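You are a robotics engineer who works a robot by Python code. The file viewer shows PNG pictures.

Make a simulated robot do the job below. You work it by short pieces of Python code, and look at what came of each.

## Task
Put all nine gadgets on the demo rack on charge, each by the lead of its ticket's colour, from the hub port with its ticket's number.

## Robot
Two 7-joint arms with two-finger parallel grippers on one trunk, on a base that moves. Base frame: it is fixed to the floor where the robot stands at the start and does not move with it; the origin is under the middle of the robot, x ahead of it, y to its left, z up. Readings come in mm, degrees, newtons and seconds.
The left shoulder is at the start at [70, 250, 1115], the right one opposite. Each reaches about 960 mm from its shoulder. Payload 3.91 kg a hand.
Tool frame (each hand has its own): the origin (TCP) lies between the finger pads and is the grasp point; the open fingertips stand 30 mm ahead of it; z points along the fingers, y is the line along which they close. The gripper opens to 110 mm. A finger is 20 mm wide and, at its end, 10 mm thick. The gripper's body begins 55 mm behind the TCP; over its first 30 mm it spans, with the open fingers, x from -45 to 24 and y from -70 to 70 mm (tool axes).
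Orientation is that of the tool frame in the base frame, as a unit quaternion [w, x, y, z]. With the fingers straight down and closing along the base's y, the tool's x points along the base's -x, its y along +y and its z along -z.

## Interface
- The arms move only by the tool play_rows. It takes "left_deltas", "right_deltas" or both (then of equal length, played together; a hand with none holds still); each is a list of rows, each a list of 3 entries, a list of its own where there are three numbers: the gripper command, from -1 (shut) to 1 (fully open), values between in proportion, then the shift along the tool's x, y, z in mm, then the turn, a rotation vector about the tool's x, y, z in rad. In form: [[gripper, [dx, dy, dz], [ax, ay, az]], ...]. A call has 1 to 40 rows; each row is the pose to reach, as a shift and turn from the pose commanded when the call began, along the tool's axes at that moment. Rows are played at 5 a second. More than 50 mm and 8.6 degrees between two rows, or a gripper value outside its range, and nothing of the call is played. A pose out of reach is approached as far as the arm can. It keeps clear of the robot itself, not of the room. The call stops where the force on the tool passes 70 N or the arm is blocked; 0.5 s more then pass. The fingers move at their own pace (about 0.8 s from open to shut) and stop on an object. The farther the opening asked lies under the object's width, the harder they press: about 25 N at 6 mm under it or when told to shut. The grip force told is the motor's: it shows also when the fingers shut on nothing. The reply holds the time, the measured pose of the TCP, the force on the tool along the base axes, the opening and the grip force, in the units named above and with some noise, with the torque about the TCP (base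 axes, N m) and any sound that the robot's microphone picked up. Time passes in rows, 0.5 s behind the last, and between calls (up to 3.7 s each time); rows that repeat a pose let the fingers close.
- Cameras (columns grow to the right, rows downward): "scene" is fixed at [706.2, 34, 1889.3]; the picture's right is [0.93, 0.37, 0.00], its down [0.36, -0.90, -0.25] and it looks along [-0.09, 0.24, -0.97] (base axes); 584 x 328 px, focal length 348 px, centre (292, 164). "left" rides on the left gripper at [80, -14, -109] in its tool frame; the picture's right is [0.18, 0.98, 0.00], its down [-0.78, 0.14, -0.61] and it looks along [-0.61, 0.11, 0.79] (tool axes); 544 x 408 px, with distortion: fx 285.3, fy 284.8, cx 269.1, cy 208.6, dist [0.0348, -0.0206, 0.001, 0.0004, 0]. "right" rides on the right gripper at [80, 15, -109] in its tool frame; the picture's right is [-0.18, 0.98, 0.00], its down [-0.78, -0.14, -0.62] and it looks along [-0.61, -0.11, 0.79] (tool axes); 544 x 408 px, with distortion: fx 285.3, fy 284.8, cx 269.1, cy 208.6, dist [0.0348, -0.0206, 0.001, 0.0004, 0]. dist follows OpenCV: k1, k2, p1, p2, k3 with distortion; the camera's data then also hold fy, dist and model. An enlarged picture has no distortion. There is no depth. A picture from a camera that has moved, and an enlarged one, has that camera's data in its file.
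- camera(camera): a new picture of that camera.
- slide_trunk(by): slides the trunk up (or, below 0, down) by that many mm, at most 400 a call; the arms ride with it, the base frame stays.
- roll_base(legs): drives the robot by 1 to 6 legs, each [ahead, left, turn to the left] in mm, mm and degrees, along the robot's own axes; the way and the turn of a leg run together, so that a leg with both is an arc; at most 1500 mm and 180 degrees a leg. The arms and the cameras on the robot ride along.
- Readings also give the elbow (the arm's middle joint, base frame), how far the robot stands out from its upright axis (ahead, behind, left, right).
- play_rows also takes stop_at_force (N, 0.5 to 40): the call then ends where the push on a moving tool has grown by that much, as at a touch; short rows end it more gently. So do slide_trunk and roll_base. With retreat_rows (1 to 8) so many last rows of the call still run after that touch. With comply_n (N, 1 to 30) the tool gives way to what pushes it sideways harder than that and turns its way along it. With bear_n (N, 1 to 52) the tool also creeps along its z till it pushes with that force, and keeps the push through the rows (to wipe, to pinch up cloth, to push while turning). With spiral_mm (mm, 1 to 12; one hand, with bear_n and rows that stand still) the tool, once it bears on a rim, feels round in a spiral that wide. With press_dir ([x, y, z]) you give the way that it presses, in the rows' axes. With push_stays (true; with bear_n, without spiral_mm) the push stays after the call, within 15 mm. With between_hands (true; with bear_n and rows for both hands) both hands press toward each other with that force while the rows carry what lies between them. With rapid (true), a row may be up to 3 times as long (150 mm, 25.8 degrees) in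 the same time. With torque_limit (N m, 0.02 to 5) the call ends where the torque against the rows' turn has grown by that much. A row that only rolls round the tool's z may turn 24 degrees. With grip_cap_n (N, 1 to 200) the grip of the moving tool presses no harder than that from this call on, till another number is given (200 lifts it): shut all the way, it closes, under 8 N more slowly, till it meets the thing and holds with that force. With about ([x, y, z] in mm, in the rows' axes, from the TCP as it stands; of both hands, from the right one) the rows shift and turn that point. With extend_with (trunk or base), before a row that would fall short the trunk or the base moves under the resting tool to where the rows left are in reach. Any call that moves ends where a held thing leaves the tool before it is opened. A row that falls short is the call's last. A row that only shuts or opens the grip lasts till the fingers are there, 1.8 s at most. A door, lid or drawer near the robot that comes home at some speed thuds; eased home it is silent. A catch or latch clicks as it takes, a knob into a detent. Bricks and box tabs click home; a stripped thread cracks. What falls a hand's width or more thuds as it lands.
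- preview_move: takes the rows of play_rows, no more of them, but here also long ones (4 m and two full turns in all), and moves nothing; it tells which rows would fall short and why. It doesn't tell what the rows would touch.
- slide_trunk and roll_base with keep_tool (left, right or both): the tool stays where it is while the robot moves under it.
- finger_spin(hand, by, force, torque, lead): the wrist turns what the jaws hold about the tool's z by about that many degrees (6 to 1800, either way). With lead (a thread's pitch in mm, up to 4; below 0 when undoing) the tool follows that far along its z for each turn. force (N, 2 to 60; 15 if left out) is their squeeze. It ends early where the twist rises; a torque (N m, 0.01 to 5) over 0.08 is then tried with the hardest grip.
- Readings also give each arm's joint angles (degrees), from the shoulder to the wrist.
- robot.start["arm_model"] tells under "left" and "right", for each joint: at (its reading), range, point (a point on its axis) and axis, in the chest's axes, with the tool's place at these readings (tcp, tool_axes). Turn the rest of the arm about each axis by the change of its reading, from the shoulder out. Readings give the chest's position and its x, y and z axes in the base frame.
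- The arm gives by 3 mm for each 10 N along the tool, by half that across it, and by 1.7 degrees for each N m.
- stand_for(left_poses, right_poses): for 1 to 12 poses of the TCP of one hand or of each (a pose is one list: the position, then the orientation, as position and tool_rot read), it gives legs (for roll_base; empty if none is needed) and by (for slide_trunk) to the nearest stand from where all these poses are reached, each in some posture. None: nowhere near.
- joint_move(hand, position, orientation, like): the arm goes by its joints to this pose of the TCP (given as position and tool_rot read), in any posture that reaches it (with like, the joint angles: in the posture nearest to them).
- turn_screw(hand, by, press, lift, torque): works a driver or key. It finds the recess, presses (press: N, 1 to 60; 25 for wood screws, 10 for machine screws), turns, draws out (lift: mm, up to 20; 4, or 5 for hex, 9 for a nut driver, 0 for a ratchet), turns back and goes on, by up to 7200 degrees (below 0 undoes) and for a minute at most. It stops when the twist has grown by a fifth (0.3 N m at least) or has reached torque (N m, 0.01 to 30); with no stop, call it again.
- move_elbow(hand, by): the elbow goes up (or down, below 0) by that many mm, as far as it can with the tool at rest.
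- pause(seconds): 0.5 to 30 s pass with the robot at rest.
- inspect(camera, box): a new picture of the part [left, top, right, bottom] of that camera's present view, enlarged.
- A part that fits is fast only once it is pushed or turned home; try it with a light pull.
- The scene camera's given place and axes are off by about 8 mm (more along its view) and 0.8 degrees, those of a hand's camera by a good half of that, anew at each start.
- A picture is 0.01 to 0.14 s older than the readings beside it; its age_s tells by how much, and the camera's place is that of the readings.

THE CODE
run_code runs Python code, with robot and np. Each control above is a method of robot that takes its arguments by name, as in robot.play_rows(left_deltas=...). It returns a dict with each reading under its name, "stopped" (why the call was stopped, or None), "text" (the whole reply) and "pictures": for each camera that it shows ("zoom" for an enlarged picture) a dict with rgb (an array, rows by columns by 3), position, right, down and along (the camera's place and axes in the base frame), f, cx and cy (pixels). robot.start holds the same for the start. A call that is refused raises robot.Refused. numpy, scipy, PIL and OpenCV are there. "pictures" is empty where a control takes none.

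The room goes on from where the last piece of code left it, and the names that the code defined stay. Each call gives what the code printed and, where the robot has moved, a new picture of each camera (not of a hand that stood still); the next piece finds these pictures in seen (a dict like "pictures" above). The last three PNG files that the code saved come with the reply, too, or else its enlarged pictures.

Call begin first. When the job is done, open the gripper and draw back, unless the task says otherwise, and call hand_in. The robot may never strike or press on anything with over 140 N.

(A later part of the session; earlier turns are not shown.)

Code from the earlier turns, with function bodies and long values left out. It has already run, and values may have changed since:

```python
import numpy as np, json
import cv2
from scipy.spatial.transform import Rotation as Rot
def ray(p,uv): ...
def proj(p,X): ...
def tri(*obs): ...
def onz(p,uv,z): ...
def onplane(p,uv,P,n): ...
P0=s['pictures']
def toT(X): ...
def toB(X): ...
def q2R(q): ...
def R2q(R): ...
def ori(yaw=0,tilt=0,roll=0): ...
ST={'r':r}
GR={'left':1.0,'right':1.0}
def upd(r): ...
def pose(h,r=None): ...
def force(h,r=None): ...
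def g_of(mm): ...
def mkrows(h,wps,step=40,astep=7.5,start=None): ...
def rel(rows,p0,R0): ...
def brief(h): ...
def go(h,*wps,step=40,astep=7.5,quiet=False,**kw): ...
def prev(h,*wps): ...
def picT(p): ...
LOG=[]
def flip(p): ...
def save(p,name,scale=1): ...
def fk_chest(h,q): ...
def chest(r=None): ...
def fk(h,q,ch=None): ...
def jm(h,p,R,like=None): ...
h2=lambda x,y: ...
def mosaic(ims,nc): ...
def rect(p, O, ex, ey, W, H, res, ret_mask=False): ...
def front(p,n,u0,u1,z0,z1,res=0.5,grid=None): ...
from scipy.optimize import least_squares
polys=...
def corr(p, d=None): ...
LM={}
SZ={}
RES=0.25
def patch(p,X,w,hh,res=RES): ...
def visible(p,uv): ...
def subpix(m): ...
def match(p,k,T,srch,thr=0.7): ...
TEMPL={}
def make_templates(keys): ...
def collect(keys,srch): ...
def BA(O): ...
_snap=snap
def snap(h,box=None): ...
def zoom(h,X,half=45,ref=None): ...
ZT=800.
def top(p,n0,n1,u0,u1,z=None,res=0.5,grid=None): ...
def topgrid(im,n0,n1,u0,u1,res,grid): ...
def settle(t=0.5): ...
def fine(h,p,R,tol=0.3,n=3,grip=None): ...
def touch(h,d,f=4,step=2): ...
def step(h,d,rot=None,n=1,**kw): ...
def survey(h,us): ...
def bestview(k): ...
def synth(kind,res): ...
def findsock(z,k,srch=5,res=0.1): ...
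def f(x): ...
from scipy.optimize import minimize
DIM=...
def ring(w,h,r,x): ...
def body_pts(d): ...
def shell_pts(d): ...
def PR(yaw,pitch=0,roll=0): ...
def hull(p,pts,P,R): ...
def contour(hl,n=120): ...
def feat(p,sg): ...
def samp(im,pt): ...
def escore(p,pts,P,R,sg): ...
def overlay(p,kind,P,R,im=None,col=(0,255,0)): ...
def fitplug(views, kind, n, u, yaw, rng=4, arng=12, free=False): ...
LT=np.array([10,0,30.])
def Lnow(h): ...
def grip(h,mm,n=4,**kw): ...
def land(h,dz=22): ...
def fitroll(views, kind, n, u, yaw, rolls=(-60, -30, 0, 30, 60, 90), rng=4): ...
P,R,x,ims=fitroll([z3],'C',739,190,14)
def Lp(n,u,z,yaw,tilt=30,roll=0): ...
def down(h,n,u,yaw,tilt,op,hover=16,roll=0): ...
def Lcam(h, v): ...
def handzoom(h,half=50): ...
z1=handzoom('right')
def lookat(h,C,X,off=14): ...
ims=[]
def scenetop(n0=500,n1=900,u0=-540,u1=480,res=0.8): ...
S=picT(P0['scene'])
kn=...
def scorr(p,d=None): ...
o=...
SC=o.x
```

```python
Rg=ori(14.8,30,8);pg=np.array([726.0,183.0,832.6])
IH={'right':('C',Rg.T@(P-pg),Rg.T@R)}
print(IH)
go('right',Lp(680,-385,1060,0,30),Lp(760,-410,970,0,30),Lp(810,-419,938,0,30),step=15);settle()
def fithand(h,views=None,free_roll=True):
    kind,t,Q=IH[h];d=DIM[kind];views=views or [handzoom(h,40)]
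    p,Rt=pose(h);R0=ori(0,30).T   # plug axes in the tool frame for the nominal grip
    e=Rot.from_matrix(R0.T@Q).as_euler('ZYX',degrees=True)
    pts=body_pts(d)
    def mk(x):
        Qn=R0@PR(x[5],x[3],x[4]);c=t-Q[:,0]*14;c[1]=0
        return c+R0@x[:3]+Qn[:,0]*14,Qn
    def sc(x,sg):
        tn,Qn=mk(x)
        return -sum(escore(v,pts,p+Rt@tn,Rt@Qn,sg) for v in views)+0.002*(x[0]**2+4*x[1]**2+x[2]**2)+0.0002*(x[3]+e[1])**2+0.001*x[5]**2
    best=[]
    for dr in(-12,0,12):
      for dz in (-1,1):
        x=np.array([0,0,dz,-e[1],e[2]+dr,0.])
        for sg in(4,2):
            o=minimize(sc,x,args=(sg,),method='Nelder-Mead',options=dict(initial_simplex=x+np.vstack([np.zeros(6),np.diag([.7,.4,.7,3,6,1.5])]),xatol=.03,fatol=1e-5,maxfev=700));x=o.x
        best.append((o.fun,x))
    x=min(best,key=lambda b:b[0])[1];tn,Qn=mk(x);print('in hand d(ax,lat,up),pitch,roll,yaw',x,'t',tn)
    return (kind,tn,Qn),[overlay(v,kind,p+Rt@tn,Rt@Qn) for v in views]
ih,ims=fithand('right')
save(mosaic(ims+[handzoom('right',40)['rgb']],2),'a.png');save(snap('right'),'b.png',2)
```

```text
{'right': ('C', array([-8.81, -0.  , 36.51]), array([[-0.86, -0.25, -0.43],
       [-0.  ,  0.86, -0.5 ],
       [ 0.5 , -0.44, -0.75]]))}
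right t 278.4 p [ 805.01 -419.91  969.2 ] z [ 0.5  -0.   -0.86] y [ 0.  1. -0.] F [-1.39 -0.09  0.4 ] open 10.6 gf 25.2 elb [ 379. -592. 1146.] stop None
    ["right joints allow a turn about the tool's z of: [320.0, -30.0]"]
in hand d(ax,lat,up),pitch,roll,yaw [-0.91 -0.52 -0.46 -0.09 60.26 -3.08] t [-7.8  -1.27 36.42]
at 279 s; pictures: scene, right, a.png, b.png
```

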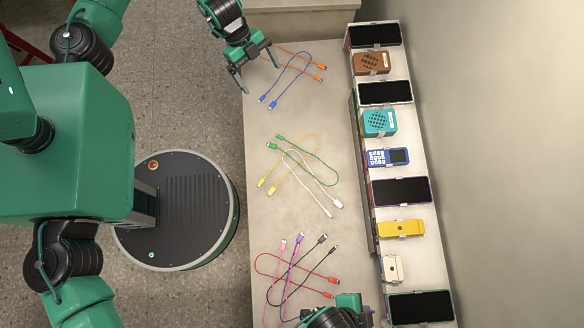

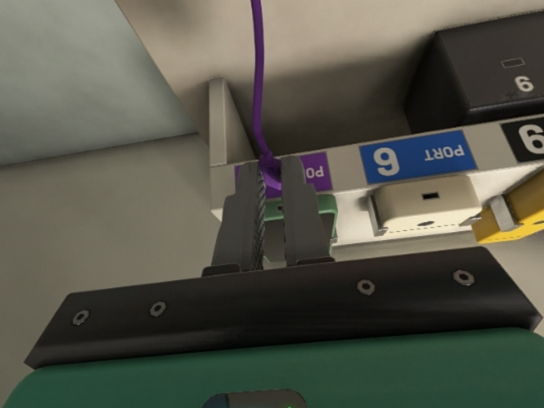

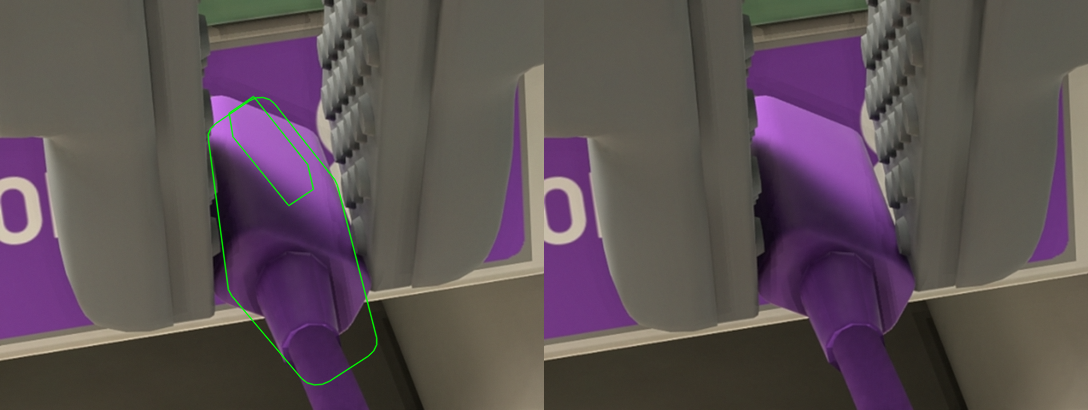

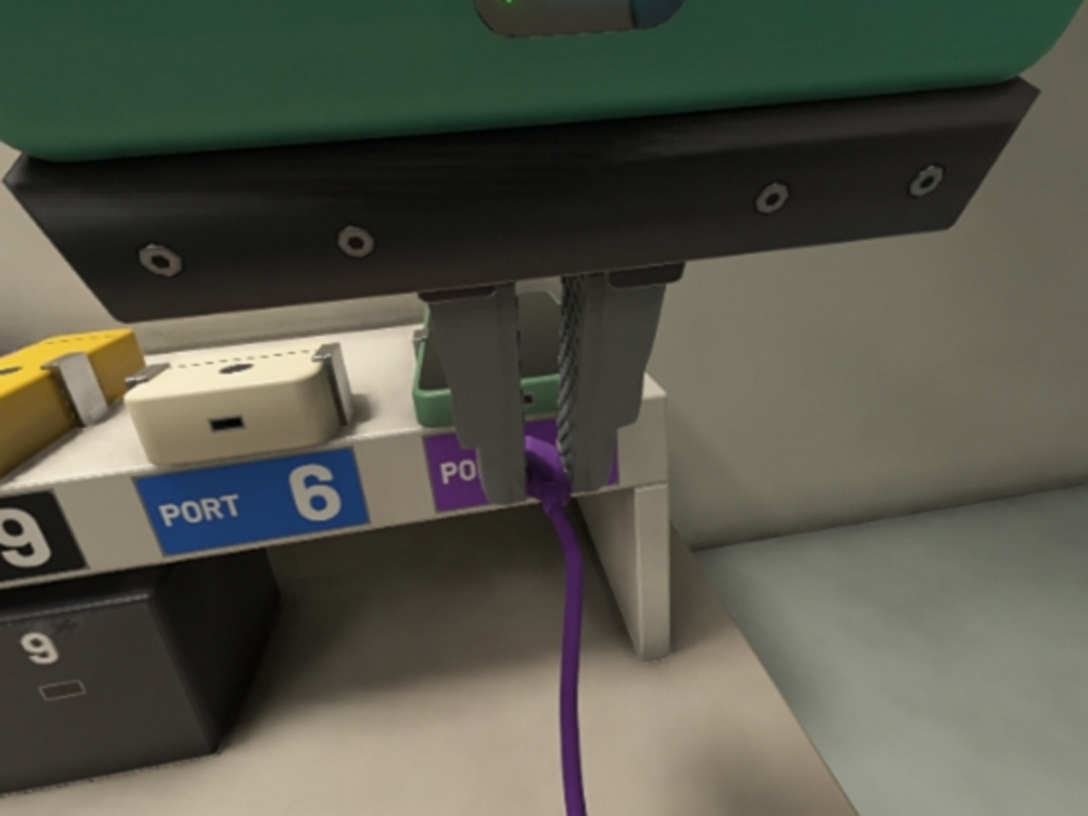

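```python
def wire(v,ih,sc=2,col=(0,255,0)):
    kind,t,Q=ih;d=DIM[kind];p,Rt=v['tcp'];im=cv2.resize(v['rgb'],None,fx=sc,fy=sc,interpolation=cv2.INTER_CUBIC)
    im=(255*(im/255.)**0.7).astype(np.uint8)
    for pts in (ring(d['w'],d['h'],d['r'],0),ring(d['w'],d['h'],d['r'],-d['L']),ring(4.4,4.4,2.2,-d['L']-10),ring(d['ws']-2.2,d['hs']-2.2,.05,d['Ls'])):
        uv=(proj(v,p+(t+pts@Q.T)@Rt.T)+.5)*sc-.5
        cv2.polylines(im,[(uv*16).astype(np.int32)],True,col,1,cv2.LINE_AA,4)
    return im
R0=ori(0,30).T
def adj(ih,ax=0,lat=0,up=0,pitch=None,roll=None,yaw=None):
    kind,t,Q=ih;e=Rot.from_matrix(R0.T@Q).as_euler('ZYX',degrees=True)
    Qn=R0@PR(e[0] if yaw is None else yaw,-e[1] if pitch is None else pitch,e[2] if roll is None else roll)
    return kind,t-Q[:,0]*14+R0@np.array([ax,lat,up],float)+Qn[:,0]*14,Qn
save(wire(z1,IH['right']),'a.png')
```

```text
at 279 s; pictures: a.png
```

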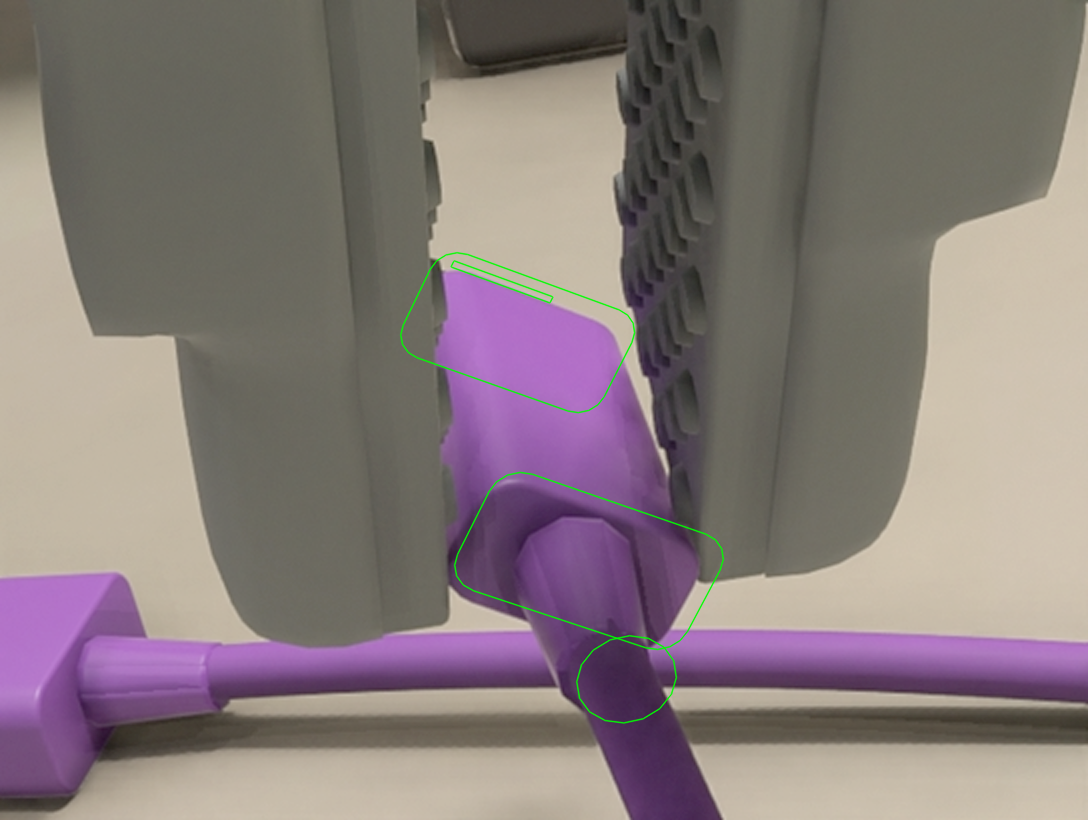

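```python
IH['right']=adj(IH['right'],lat=0.7,up=-0.4,pitch=-1,roll=31.5)
def toolfor(h,tip,Rp=None):
    kind,t,Q=IH[h];Rp=np.eye(3) if Rp is None else Rp
    Rt=Rp@Q.T;return np.array(tip,float)-Rp[:,0]*DIM[kind]['Ls']-Rt@t,Rt
def tipnow(h):
    kind,t,Q=IH[h];p,Rt=pose(h);return p+Rt@(t+Q[:,0]*DIM[kind]['Ls'])
USED=set()
def localize(h,verbose=True):
    v=snap(h);obs=[];body=MASKB[h]
    for k in LM:
        d=LM[k]-v['position']
        if np.linalg.norm(d)>260 or d[0]/np.linalg.norm(d)<0.55: continue
        uv=proj(v,LM[k])
        if not(15<uv[0]<529 and 15<uv[1]<395) or body[int(uv[1]),int(uv[0])]: continue
        if k in TEMPL:
            X=LM[k];w,hh=SZ[k];im,_=patch(v,X,w+8,hh+8)
            m=cv2.matchTemplate(im,TEMPL[k],cv2.TM_CCOEFF_NORMED);sc,x,y=subpix(m)
            if sc>0.85: obs.append((k,proj(v,X+np.array([0,-(x-(m.shape[1]-1)/2)*RES,-(y-(m.shape[0]-1)/2)*RES])),0.25))
        elif (k[0]=='s' or k[:2]=='hp') and k not in USED and abs(d[1])<125:
            Y,sc=findsock(zoom(h,LM[k],45,v),k,srch=3.5)
            if sc>0.72: obs.append((k,proj(v,Y),0.12))
    def f(d):
        q=dict(v);q['position']=v['position']+d
        return np.concatenate([(proj(q,LM[k])-uv)/s for k,uv,s in obs]+[d/1.0])
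    o=least_squares(f,np.zeros(3),loss='soft_l1')
    if verbose: print('loc',o.x,[k for k,_,_ in obs],'res',np.abs(o.fun[:-3]).max().round(1) if obs else None)
    return o.x
MASKB={}
for h in polys:
    m=np.zeros((816,1088),np.uint8);cv2.fillPoly(m,[np.array(polys[h][0],np.int32)],255);MASKB[h]=cv2.resize(m,(544,408),interpolation=cv2.INTER_AREA)>0
S0=LM['spurple']
p,Rt=toolfor('right',S0-[20,0,0]);go('right',(p,Rt),step=15)
p,Rt=toolfor('right',S0-[8,0,0]);go('right',(p,Rt),step=6,quiet=True);print(fine('right',p,Rt,tol=0.6));settle()
off=localize('right');print('tip err',tipnow('right')+off-S0)
v=handzoom('right',50);save(wire(v,IH['right']),'a.png');save(snap('right'),'b.png',2)
```

```text
right t 280.5 p [ 821.23 -405.76  962.5 ] z [ 0.52 -0.45 -0.73] y [-0.    0.85 -0.52] F [-0.09  0.27  0.7 ] open 10.5 gf 25.2 elb [ 437. -550. 1172.] stop None
    ["right joints allow a turn about the tool's z of: [340.0, -40.0]"]
[ 2.11 -0.06  0.03]
loc [-0.66  0.24 -0.35] ['tdblue', 'tpblue', 'tppurple'] res 0.3
tip err [-6.74  0.04 -0.26]
at 284 s; pictures: scene, right, a.png, b.png
```

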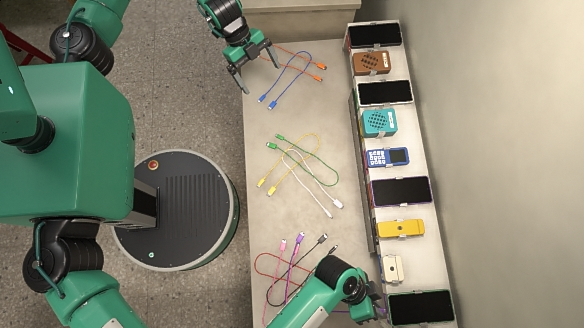

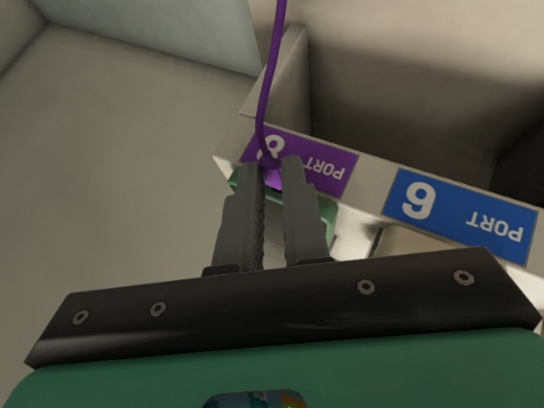

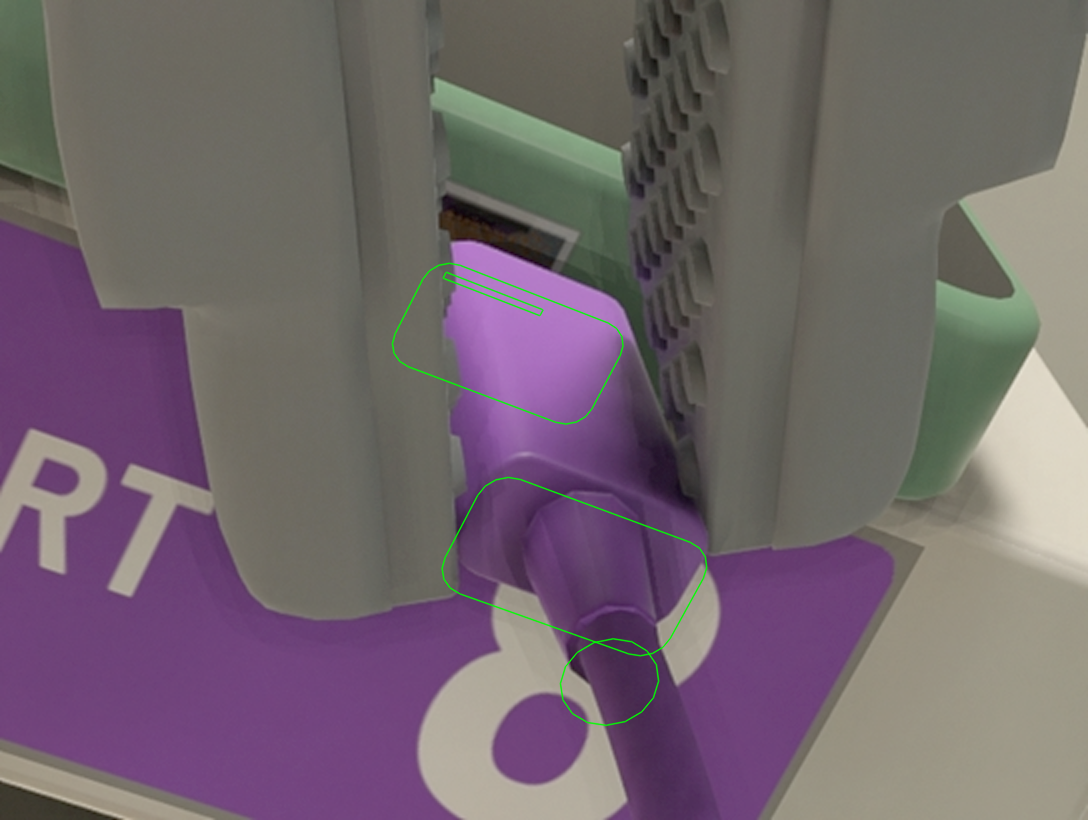

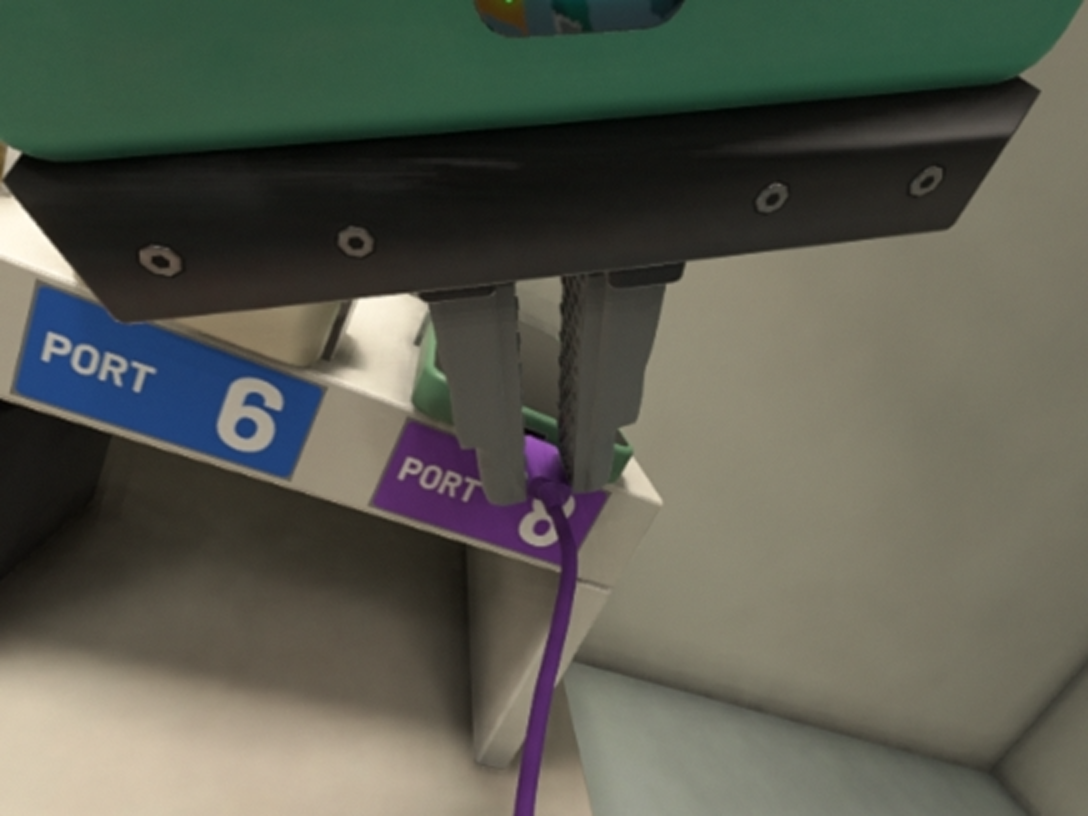

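```python
for h in('left','right'):
    T=[];Rs=[]
    for q in LOG:
        if q['cam']==h and 'dist' in q:
            p,Rt=q['tcp'];T.append(Rt.T@(q['raw']['position']-p));Rs.append(Rt.T@np.stack([q['raw'][k] for k in('right','down','along')],1))
    T=np.array(T);print(h,len(T),np.median(T,0),T.std(0));print(T[-12:])
r=settle();print(pose('right')[0]);print(tipnow('right')+off-S0)
for i in range(4):
    q=snap('right');print(q['raw']['position'])
```

```text
left 41 [  81.03  -14.04 -108.76] [0.78 0.98 0.85]
[[  80.05  -13.51 -107.31]
 [  80.05  -13.51 -107.31]
 [  81.17  -13.72 -108.64]
 [  80.35  -15.03 -108.57]
 [  80.32  -13.9  -108.69]
 [  80.1   -14.57 -109.99]
 [  81.11  -13.94 -106.48]
 [  80.54  -15.47 -109.19]
 [  83.05  -17.09 -108.6 ]
 [  82.06  -14.04 -108.78]
 [  80.79  -14.04 -107.83]
 [  81.45  -13.08 -109.02]]
right 39 [  80.48   14.16 -109.82] [0.88 0.56 0.92]
[[  82.51   15.3  -109.9 ]
 [  82.46   15.3  -109.99]
 [  79.5    14.35 -110.64]
 [  79.71   14.2  -109.15]
 [  79.32   13.6  -110.33]
 [  80.83   14.05 -108.56]
 [  79.46   13.16 -108.11]
 [  79.46   13.16 -108.11]
 [  79.46   13.16 -108.11]
 [  81.42   13.78 -111.  ]
 [  81.42   13.78 -111.  ]
 [  81.42   13.78 -111.  ]]
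[ 835.05 -405.61  964.5 ]
[-6.74  0.04 -0.36]
[ 708.35 -365.46 1003.  ]
[ 708.35 -365.46 1003.  ]
[ 708.35 -365.46 1003.  ]
[ 708.35 -365.46 1003.  ]
at 284 s; pictures: scene
```

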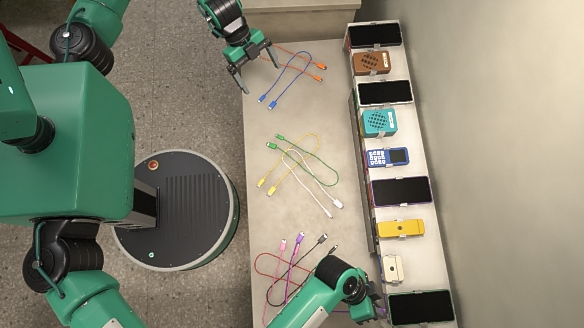

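```python
MOUNT={}
for h in('left','right'):
    T=[];Rs=[];seen_=set()
    for q in LOG:
        if q['cam']==h and 'dist' in q:
            key=tuple(q['raw']['position'].round(1))
            if key in seen_: continue
            seen_.add(key)
            p,Rt=q['tcp'];T.append(Rt.T@(q['raw']['position']-p));Rs.append(Rt.T@np.stack([q['raw'][k] for k in('right','down','along')],1))
    Rm=Rot.from_matrix(Rs).mean();print(h,np.mean(T,0),np.degrees((Rm.inv()*Rot.from_matrix(Rs)).as_rotvec().std(0)))
    MOUNT[h]=(np.mean(T,0),Rm.as_matrix())
def camtcp(q):
    T,Rm=MOUNT[q['cam']];C=Rot.from_matrix(np.stack([q['raw'][k] for k in('right','down','along')],1)).as_matrix();Rt=C@Rm.T
    return q['raw']['position']-Rt@T,Rt
def snap(h,box=None):
    q=_snap(h,box)
    if h!='scene': q['tcp']=camtcp(q)
    return corr(q)
def vpose(h): return snap(h)['tcp']
def tipnow(h):
    kind,t,Q=IH[h];p,Rt=vpose(h);return p+Rt@(t+Q[:,0]*DIM[kind]['Ls'])
z1['tcp']=camtcp(z1)
c=np.zeros(3);p0=pose('right')[0];v0=vpose('right')[0];l0=v0+localize('right',False)
for d in [(0,.5,0)]*3+[(0,-.5,0)]*5+[(0,.5,0)]*2+[(0,0,.5)]*3+[(0,0,-.5)]*5+[(0,0,.5)]*2:
    step('right',d,n=2);c+=d;v=vpose('right')[0]
    print(c,'read',pose('right')[0]-p0-c,'cam',v-v0-c,'true',v+localize('right',False)-l0-c)
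save(np.hstack([wire(z1,IH['right']),wire(handzoom('right',50),IH['right'])]),'a.png')
```

```text
left [  80.93  -14.04 -108.78] [0.08 0.09 0.08]
right [  80.55   14.18 -109.59] [0.08 0.11 0.06]
[0.  0.5 0. ] read [-0.    0.62  0.7 ] cam [-0.76  0.7  -0.39] true [ 0.1   0.57 -0.19]
[0. 1. 0.] read [0.13 0.39 0.6 ] cam [-0.67  0.4  -0.41] true [ 0.16  0.35 -0.23]
[0.  1.5 0. ] read [-0.85 -0.74  0.  ] cam [ 1.42 -0.15 -0.55] true [ 0.98  0.26 -1.08]
[0. 1. 0.] read [-0.81 -0.37  0.2 ] cam [ 1.37  0.25 -0.45] true [ 0.91  0.64 -0.91]
[0.  0.5 0. ] read [-0.81 -0.1  -0.4 ] cam [ 1.59  0.44 -2.57] true [ 0.76  0.2  -1.96]
[0. 0. 0.] read [-0.81  0.4  -0.4 ] cam [ 1.49  0.98 -2.48] true [ 0.72  0.73 -1.94]
[ 0.  -0.5  0. ] read [-1.29 -1.87  0.1 ] cam [ 0.86 -1.1  -1.75] true [ 0.29  0.06 -1.33]
[ 0. -1.  0.] read [-1.25 -1.28  0.  ] cam [ 0.82 -0.45 -1.83] true [ 0.35  0.74 -1.51]
[ 0.  -0.5  0. ] read [-1.2  -1.69  0.  ] cam [ 0.86 -0.86 -1.85] true [ 2.3   0.93 -2.44]
[0. 0. 0.] read [-1.43 -0.18  0.5 ] cam [ 0.29  0.56 -1.25] true [ 0.39  0.03 -0.52]
[0.  0.  0.5] read [-1.34 -0.23  0.  ] cam [ 0.29  0.55 -1.73] true [ 0.44  0.04 -1.04]
[0. 0. 1.] read [ 1.88 -0.49 -0.2 ] cam [ 2.75 -1.63 -0.8 ] true [ 1.47  0.25 -0.62]
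[0.  0.  1.5] read [ 2.5  -0.35 -0.2 ] cam [ 3.42 -1.43 -0.78] true [ 2.17  0.41 -0.63]
[0. 0. 1.] read [ 2.46 -0.44  0.2 ] cam [ 3.36 -1.53 -0.42] true [ 2.04  0.26 -0.3 ]
[0.  0.  0.5] read [ 1.25 -0.62 -0.2 ] cam [ 2.67 -0.46 -1.33] true [ 2.17  0.43 -0.98]
[0. 0. 0.] read [ 1.34  0.   -0.8 ] cam [ 1.59 -0.22 -1.13] true [ 1.26  0.86 -0.55]
[ 0.   0.  -0.5] read [1.39 0.76 0.4 ] cam [ 1.25  1.11 -2.26] true [ 1.14  0.87 -1.08]
[ 0.  0. -1.] read [1.3  0.81 0.9 ] cam [ 1.16  1.19 -1.68] true [ 1.16  0.98 -0.59]
[ 0.   0.  -0.5] read [1.3  0.81 0.4 ] cam [ 1.16  1.19 -2.18] true [ 1.16  1.   -1.06]
[0. 0. 0.] read [-0.27  1.92  1.  ] cam [ 1.58 -0.26 -1.99] true [ 1.37  0.62 -0.19]
at 295 s; pictures: scene
```

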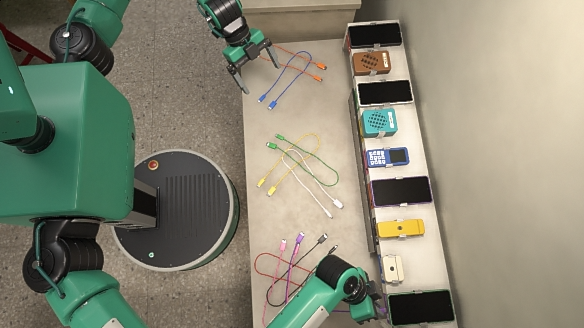

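```python
v=handzoom('right',50)
save(wire(v,IH['right']),'a.png')
```

```text
at 295 s; pictures: a.png
```

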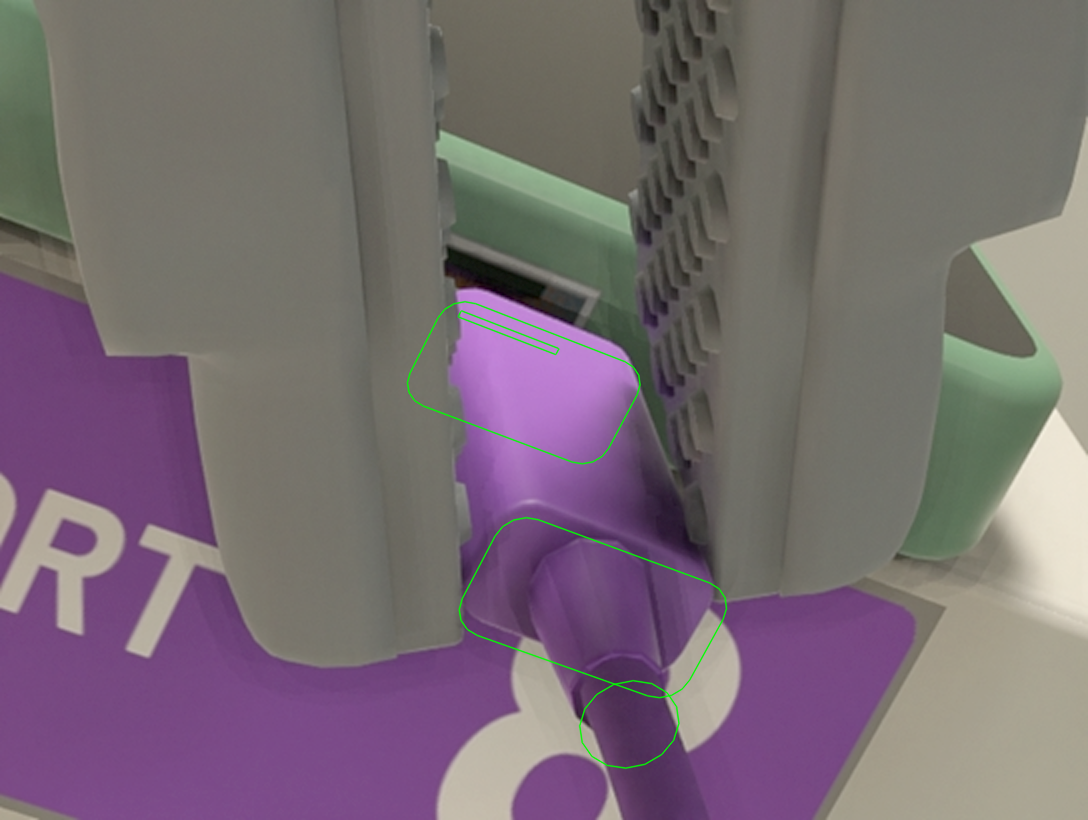

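```python
IH['right']=adj(IH['right'],lat=0.3,up=0.75)
def tiperr(h,k,verbose=False):
    off=localize(h,verbose);return tipnow(h)+off-LM[k]
def aim(h,k,gap=3,n=4,tol=0.35):
    for i in range(n):
        e=tiperr(h,k);print(' aim err',e)
        d=np.array([-gap,0,0])-e
        if np.abs(d[1:]).max()<tol and abs(d[0])<1.5: break
        if i<n-1: step(h,d*np.array([1,.85,.85]) if np.abs(d[1:]).max()<1.2 else d,n=3)
    return e
def push(h,d,f=8,st=1.0,**kw):
    p,Rt=pose(h);n=int(np.ceil(abs(d)/st))
    rows=[[GR[h],[float(x) for x in Rt.T@np.array([d*(i+1)/n,0,0])],[0,0,0]] for i in range(n)]
    r=upd(robot.play_rows(**{h+'_deltas':rows},stop_at_force=f,**kw));say(r);print('  F',force(h),'open',r[h+'_opening']);return r
def say(r):
    ex=[l for l in r['text'].split('\n') if not l.startswith(('time','left_','right_','trunk travel','robot x','stands out','chest','left joints allow','right joints allow'))]
    if ex: print('  ',ex)
aim('right','spurple')
r=push('right',11,f=6)
print(tiperr('right','spurple',True))
save(wire(handzoom('right',50),IH['right']),'a.png')
```

```text
aim err [-6.76  1.47  1.07]
 aim err [-3.31 -0.26  0.14]
   ["stopped in row 5 (right hand): the force on the tool changed by as much as was asked; the commanded pose now lies on the row's line, as far along as the tool got"]
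  F [-0.22 -2.01  1.4 ] open 10.7
loc [-0.82  1.84 -0.62] ['tdblue', 'tpblue', 'tppurple'] res 0.2
[-2.03  0.08  0.07]
at 297 s; pictures: scene, right, a.png
```

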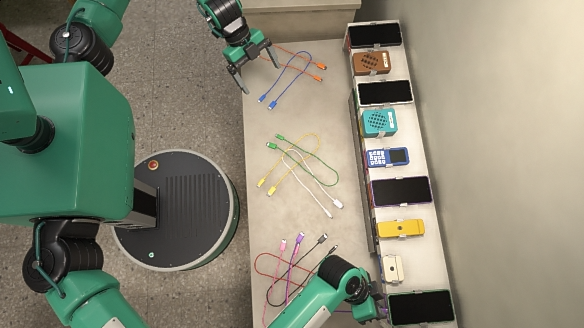

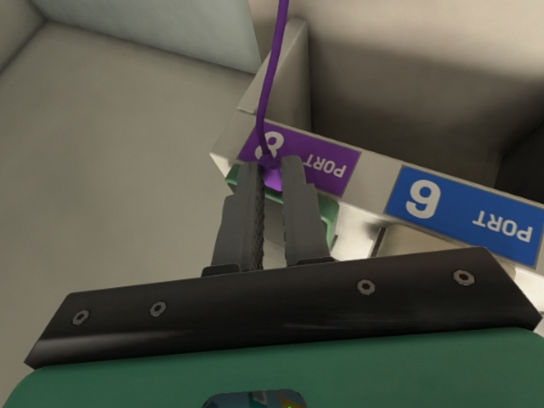

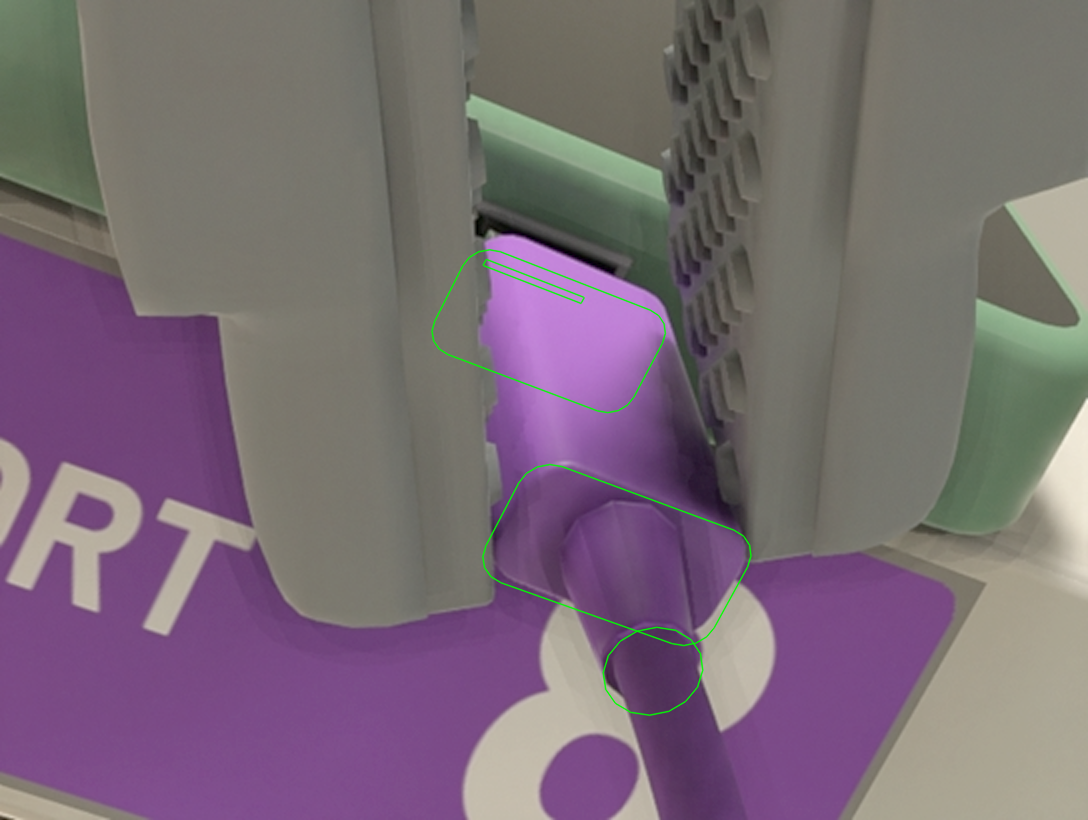

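```python
def bear(h,f=8,spiral=None,n=8,**kw):
    p,Rt=pose(h)
    if spiral: kw['spiral_mm']=spiral
    r=upd(robot.play_rows(**{h+'_deltas':[[GR[h],[0,0,0],[0,0,0]]]*n},bear_n=f,press_dir=[float(x) for x in Rt.T@np.array([1.,0,0])],**kw));say(r);print('  F',force(h),'open',r[h+'_opening']);return r
step('right',[0,-0.5,0.7],n=2)
r=bear('right',8,spiral=2.5)
print(tiperr('right','spurple',True))
save(wire(handzoom('right',50),IH['right']),'a.png')
```

```text
['the right tool went since the first touch: [2.0, 3.1, -0.6]']
  F [-8.54  0.57  7.4 ] open 5.6
loc [-1.19  1.8   0.28] ['tdblue', 'tpblue', 'tppurple'] res 0.7
[1.01 0.46 0.62]
at 315 s; pictures: scene, right, a.png
```

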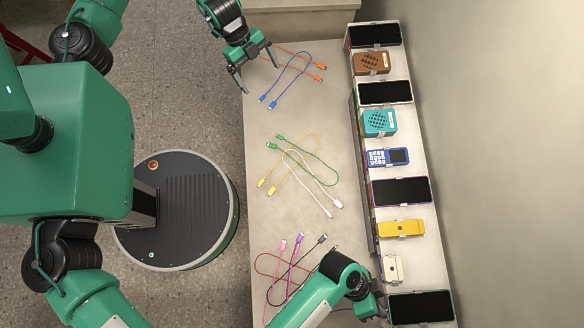

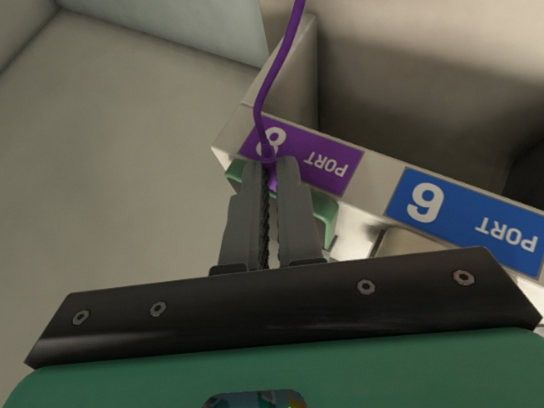

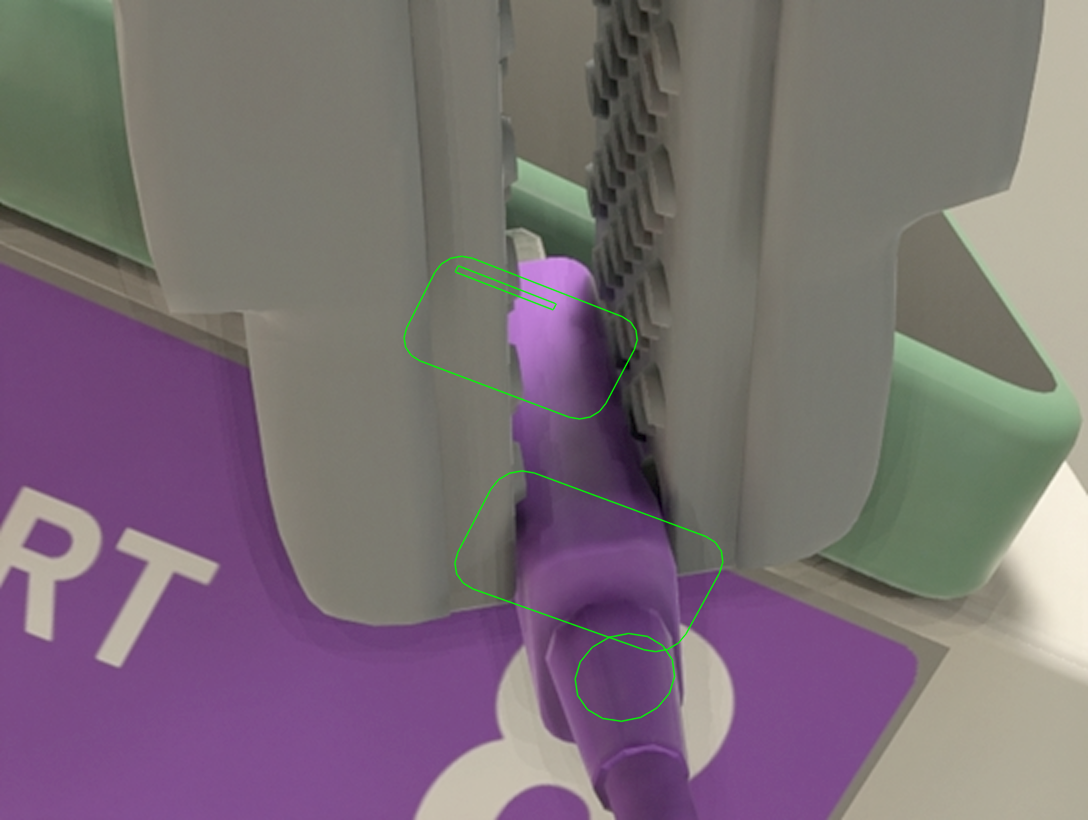

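```python
step('right',[-6,0,0],n=2);step('right',[-15,0,0],n=2);brief('right')
go('right',Lp(790,-430,900,0,30,-31),Lp(785,-440,830,0,30,-40),step=15)
go('right',Lp(785,-440,814,0,30,-40),step=4,stop_at_force=4)
save(snap('right'),'a.png',2)
```

```text
right t 316.9 p [ 825.61 -404.6   959.  ] z [ 0.51 -0.5  -0.7 ] y [ 0.    0.82 -0.57] F [ 0.45  0.   -0.5 ] open 5.9 gf 24.8 elb [ 446. -542. 1166.] stop None
right t 319.7 p [ 778.09 -420.35  854.1 ] z [ 0.5  -0.55 -0.66] y [-0.    0.77 -0.64] F [ 0.22 -0.45 -0.7 ] open 5.9 gf 24.9 elb [ 433. -554. 1127.] stop None
    ["right joints allow a turn about the tool's z of: [320.0, -60.0]"]
right t 321.2 p [ 779.66 -420.35  837.8 ] z [ 0.5  -0.56 -0.66] y [ 0.    0.76 -0.64] F [ 0.67  0.9  -0.1 ] open 5.9 gf 24.8 elb [ 441. -550. 1116.] stop None
    ["right joints allow a turn about the tool's z of: [320.0, -60.0]"]
at 321 s; pictures: scene, right, a.png
```

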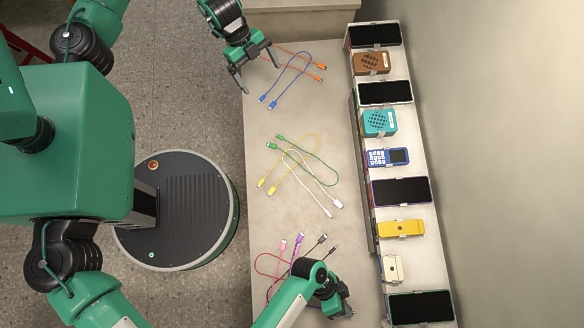

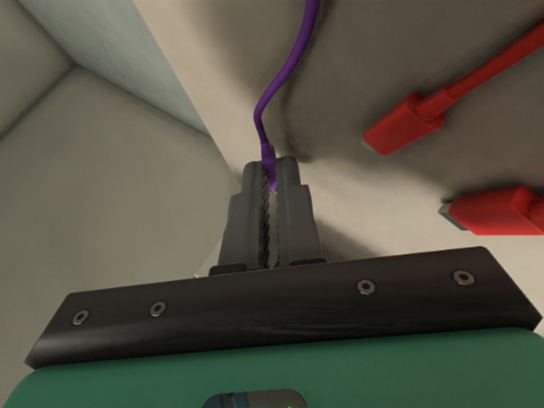

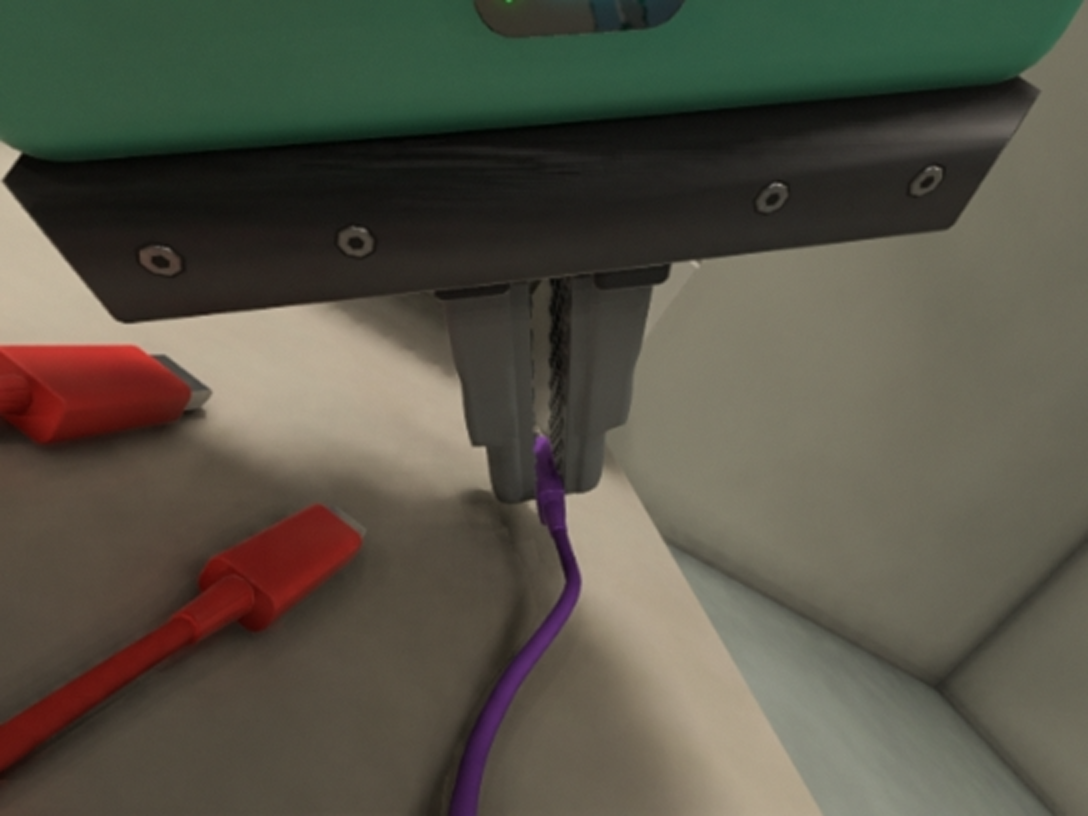

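```python
grip('right',14,n=3)
p,Rt=pose('right')
go('right',(p-Rt[:,2]*35,Rt),step=8,quiet=True)
go('right',([780,-440,900],ori(0,0),110),quiet=True);settle()
a=snap('right');save(top(a,660,860,-520,-320,res=0.25,grid=20),'a.png')
```

```text
at 326 s; pictures: scene, right, a.png
```

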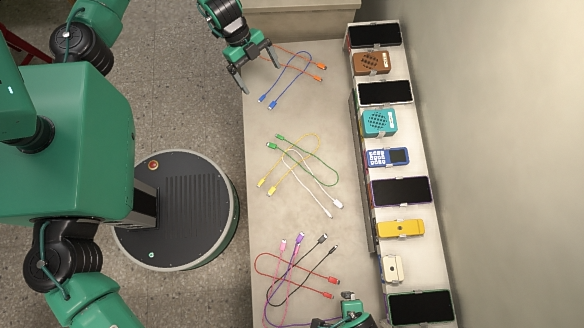

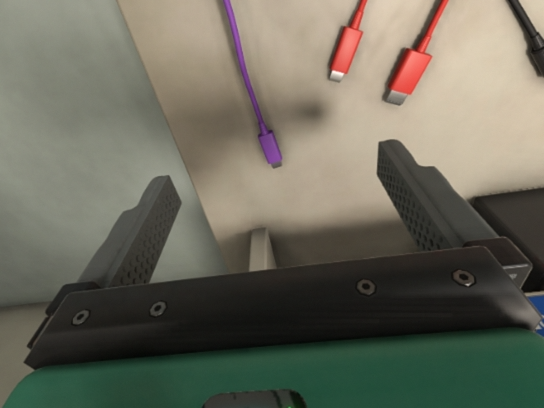

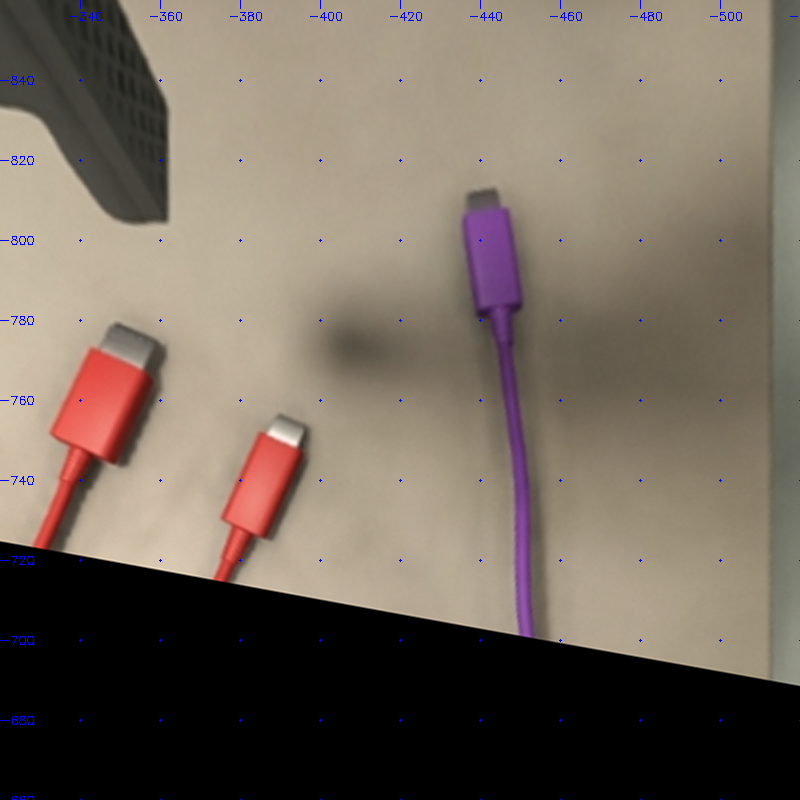

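```python
FV={}
ims=[]
for h in('right','left'):
    for op in(100,60,20):
        grip(h,op,n=5);o=ST['r'][h+'_opening'];ref=snap(h);p,Rt=ref['tcp']
        for sgn in(1,-1):
            X=p+Rt@np.array([10,sgn*o/2,30]);z=zoom(h,X,45,ref);FV[(h,op,sgn)]=(z,o)
            u,v=proj(z,X);u0,v0=int(u)-45,int(v)-45
            im=cv2.resize(z['rgb'][v0:v0+90,u0:u0+90],None,fx=3,fy=3,interpolation=cv2.INTER_CUBIC);im=(255*(im/255.)**0.6).astype(np.uint8)
            FV[(h,op,sgn)]+=((u0,v0),)
            cv2.circle(im,(int((u-u0+.5)*3),int((v-v0+.5)*3)),2,(0,255,0),-1);ims.append(im)
    grip(h,110)
save(mosaic(ims,6),'a.png')
```

```text
at 341 s; pictures: scene, a.png
```

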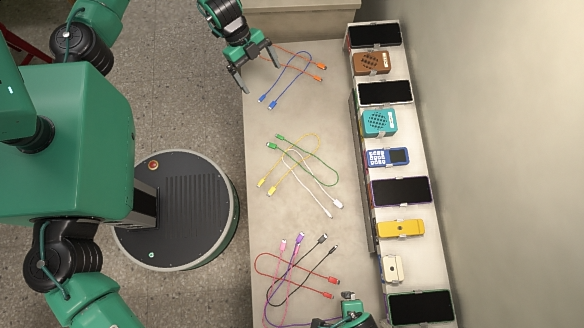

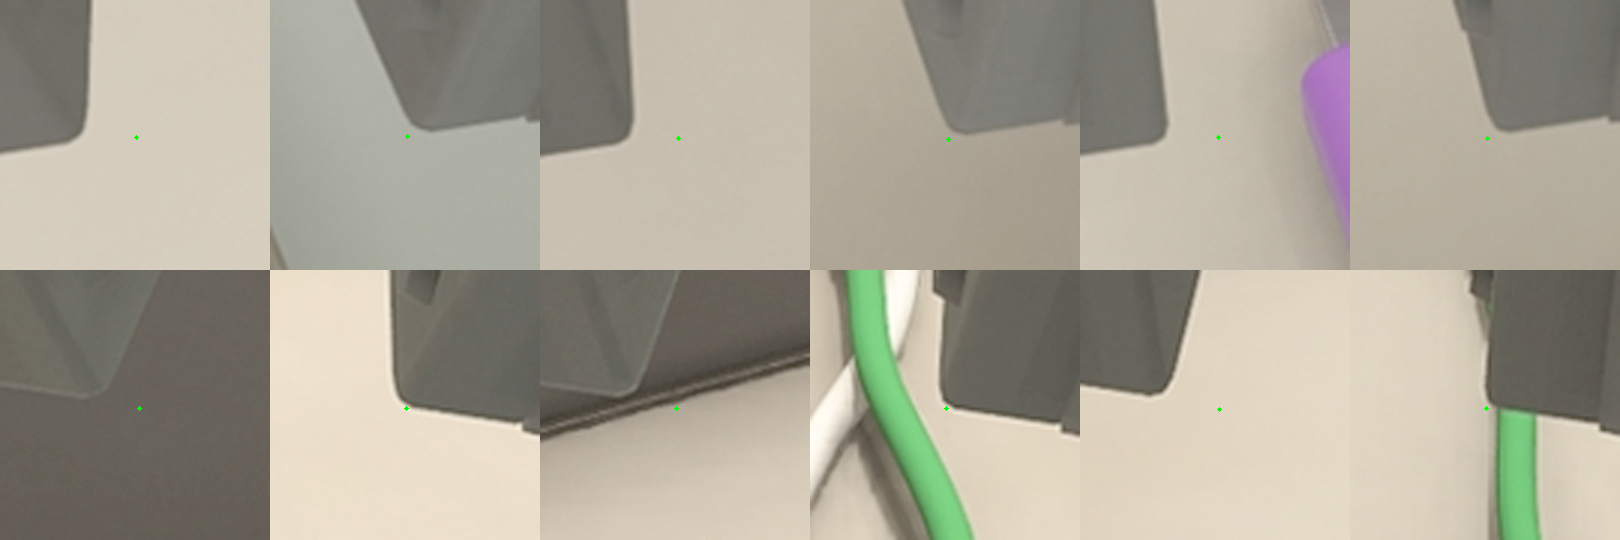

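```python
MOUNT['right']=(MOUNT['right'][0]-np.array([-0.05,0.68,-0.03]),MOUNT['right'][1])
MOUNT['left']=(MOUNT['left'][0]-np.array([-0.54-0.17,0.75+0.1,1.07-0.09]),MOUNT['left'][1])
def lookplug(h,kind,n,u,yaw,hyaw=None,tilt=5,hgt=70,rolls=(-40,0,40,90),rng=5):
    hyaw=yaw if hyaw is None else hyaw
    p,Rt=Lp(n-15*np.cos(np.radians(hyaw)),u-15*np.sin(np.radians(hyaw)),ZT+hgt,hyaw,tilt)
    r=go(h,(p,Rt,70),(p,Rt),quiet=True);say(r)
    z=zoom(h,[n,u,ZT+4]);P,R,x,ims=fitroll([z],kind,n,u,yaw,rolls=rolls,rng=rng)
    return P,R,x,ims[0]
def relfit(h,kind,P,yaw,landed=False):
    # plug pose as the hand camera sees it; with landed, the table plane is taken from the fingertip
    global ZT
    d=DIM[kind];c=P-PR(yaw)[:,0]*d['L']/2;z=zoom(h,c,45);p,Rt=z['tcp'];L=p+Rt@LT;zt=ZT
    try:
        if landed: ZT=L[2]-0.15
        P,R,x=fitplug([z],kind,c[0],c[1],yaw,rng=2,arng=0)
    finally: ZT=zt
    f=-Rt[:,0].copy();f[2]=0;f/=np.linalg.norm(f);l=np.array([-f[1],f[0],0]);hy=np.degrees(np.arctan2(f[1],f[0]))
    e=np.array([(P-L)@f,(P-R[:,0]*14-L)@l,(x[2]-hy+180)%360-180])
    return P,R,x,e,z,f,l
def BACK(tilt): return 20*np.cos(np.radians(tilt))+2.3
def approach(h,kind,P,yaw,tilt,extra=10):
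    b=BACK(tilt);c=P-PR(yaw)[:,0]*b;op=DIM[kind]['w']+extra
    p,Rt=Lp(c[0],c[1],ZT+16,yaw,tilt);r=go(h,(p+[0,0,20],Rt,op),(p,Rt),(p,Rt),step=20,quiet=True);say(r)
    P,R,x,e,z,f,l=relfit(h,kind,P,yaw);print('hover',e)
    step(h,f*(e[0]-b)+l*e[1]+[0,0,-9],n=3)
    r=gorel(h,[0,0,-11],st=1.2,stop_at_force=3.5)
    P,R,x,e,z,f,l=relfit(h,kind,P,yaw,True);print('landed',bool(r['stopped']),Lnow(h),'L(cam)',z['tcp'][0]+z['tcp'][1]@LT,'e',e,'want',round(b,1))
    p,Rt=z['tcp'];t=Rt.T@(P-p);t[1]=0;IH[h]=(kind,t,ori(0,tilt).T)
    return overlay(z,kind,P,R)
def gorel(h,d,st=10,**kw):
    p,Rt=pose(h);d=np.array(d,float);n=int(np.ceil(np.linalg.norm(d)/st))
    return upd(robot.play_rows(**{h+'_deltas':[[GR[h],[float(x) for x in Rt.T@d*(i+1)/n],[0,0,0]] for i in range(n)]},**kw))
P,R,x,im=lookplug('right','C',795,-443,8)
im2=approach('right','C',P,x[2],15)
save(mosaic([im,im2],2),'a.png')
```

```text
fit n,u,yaw,roll,pitch [ 794.59 -444.35    8.3    -2.82   -2.41]
hover [23.94  0.54  0.54]
landed True [ 786.55 -445.85  799.74] L(cam) [ 785.85 -445.47  800.33] e [20.6  -0.19  0.61] want 21.6
at 345 s; pictures: scene, right, a.png
```

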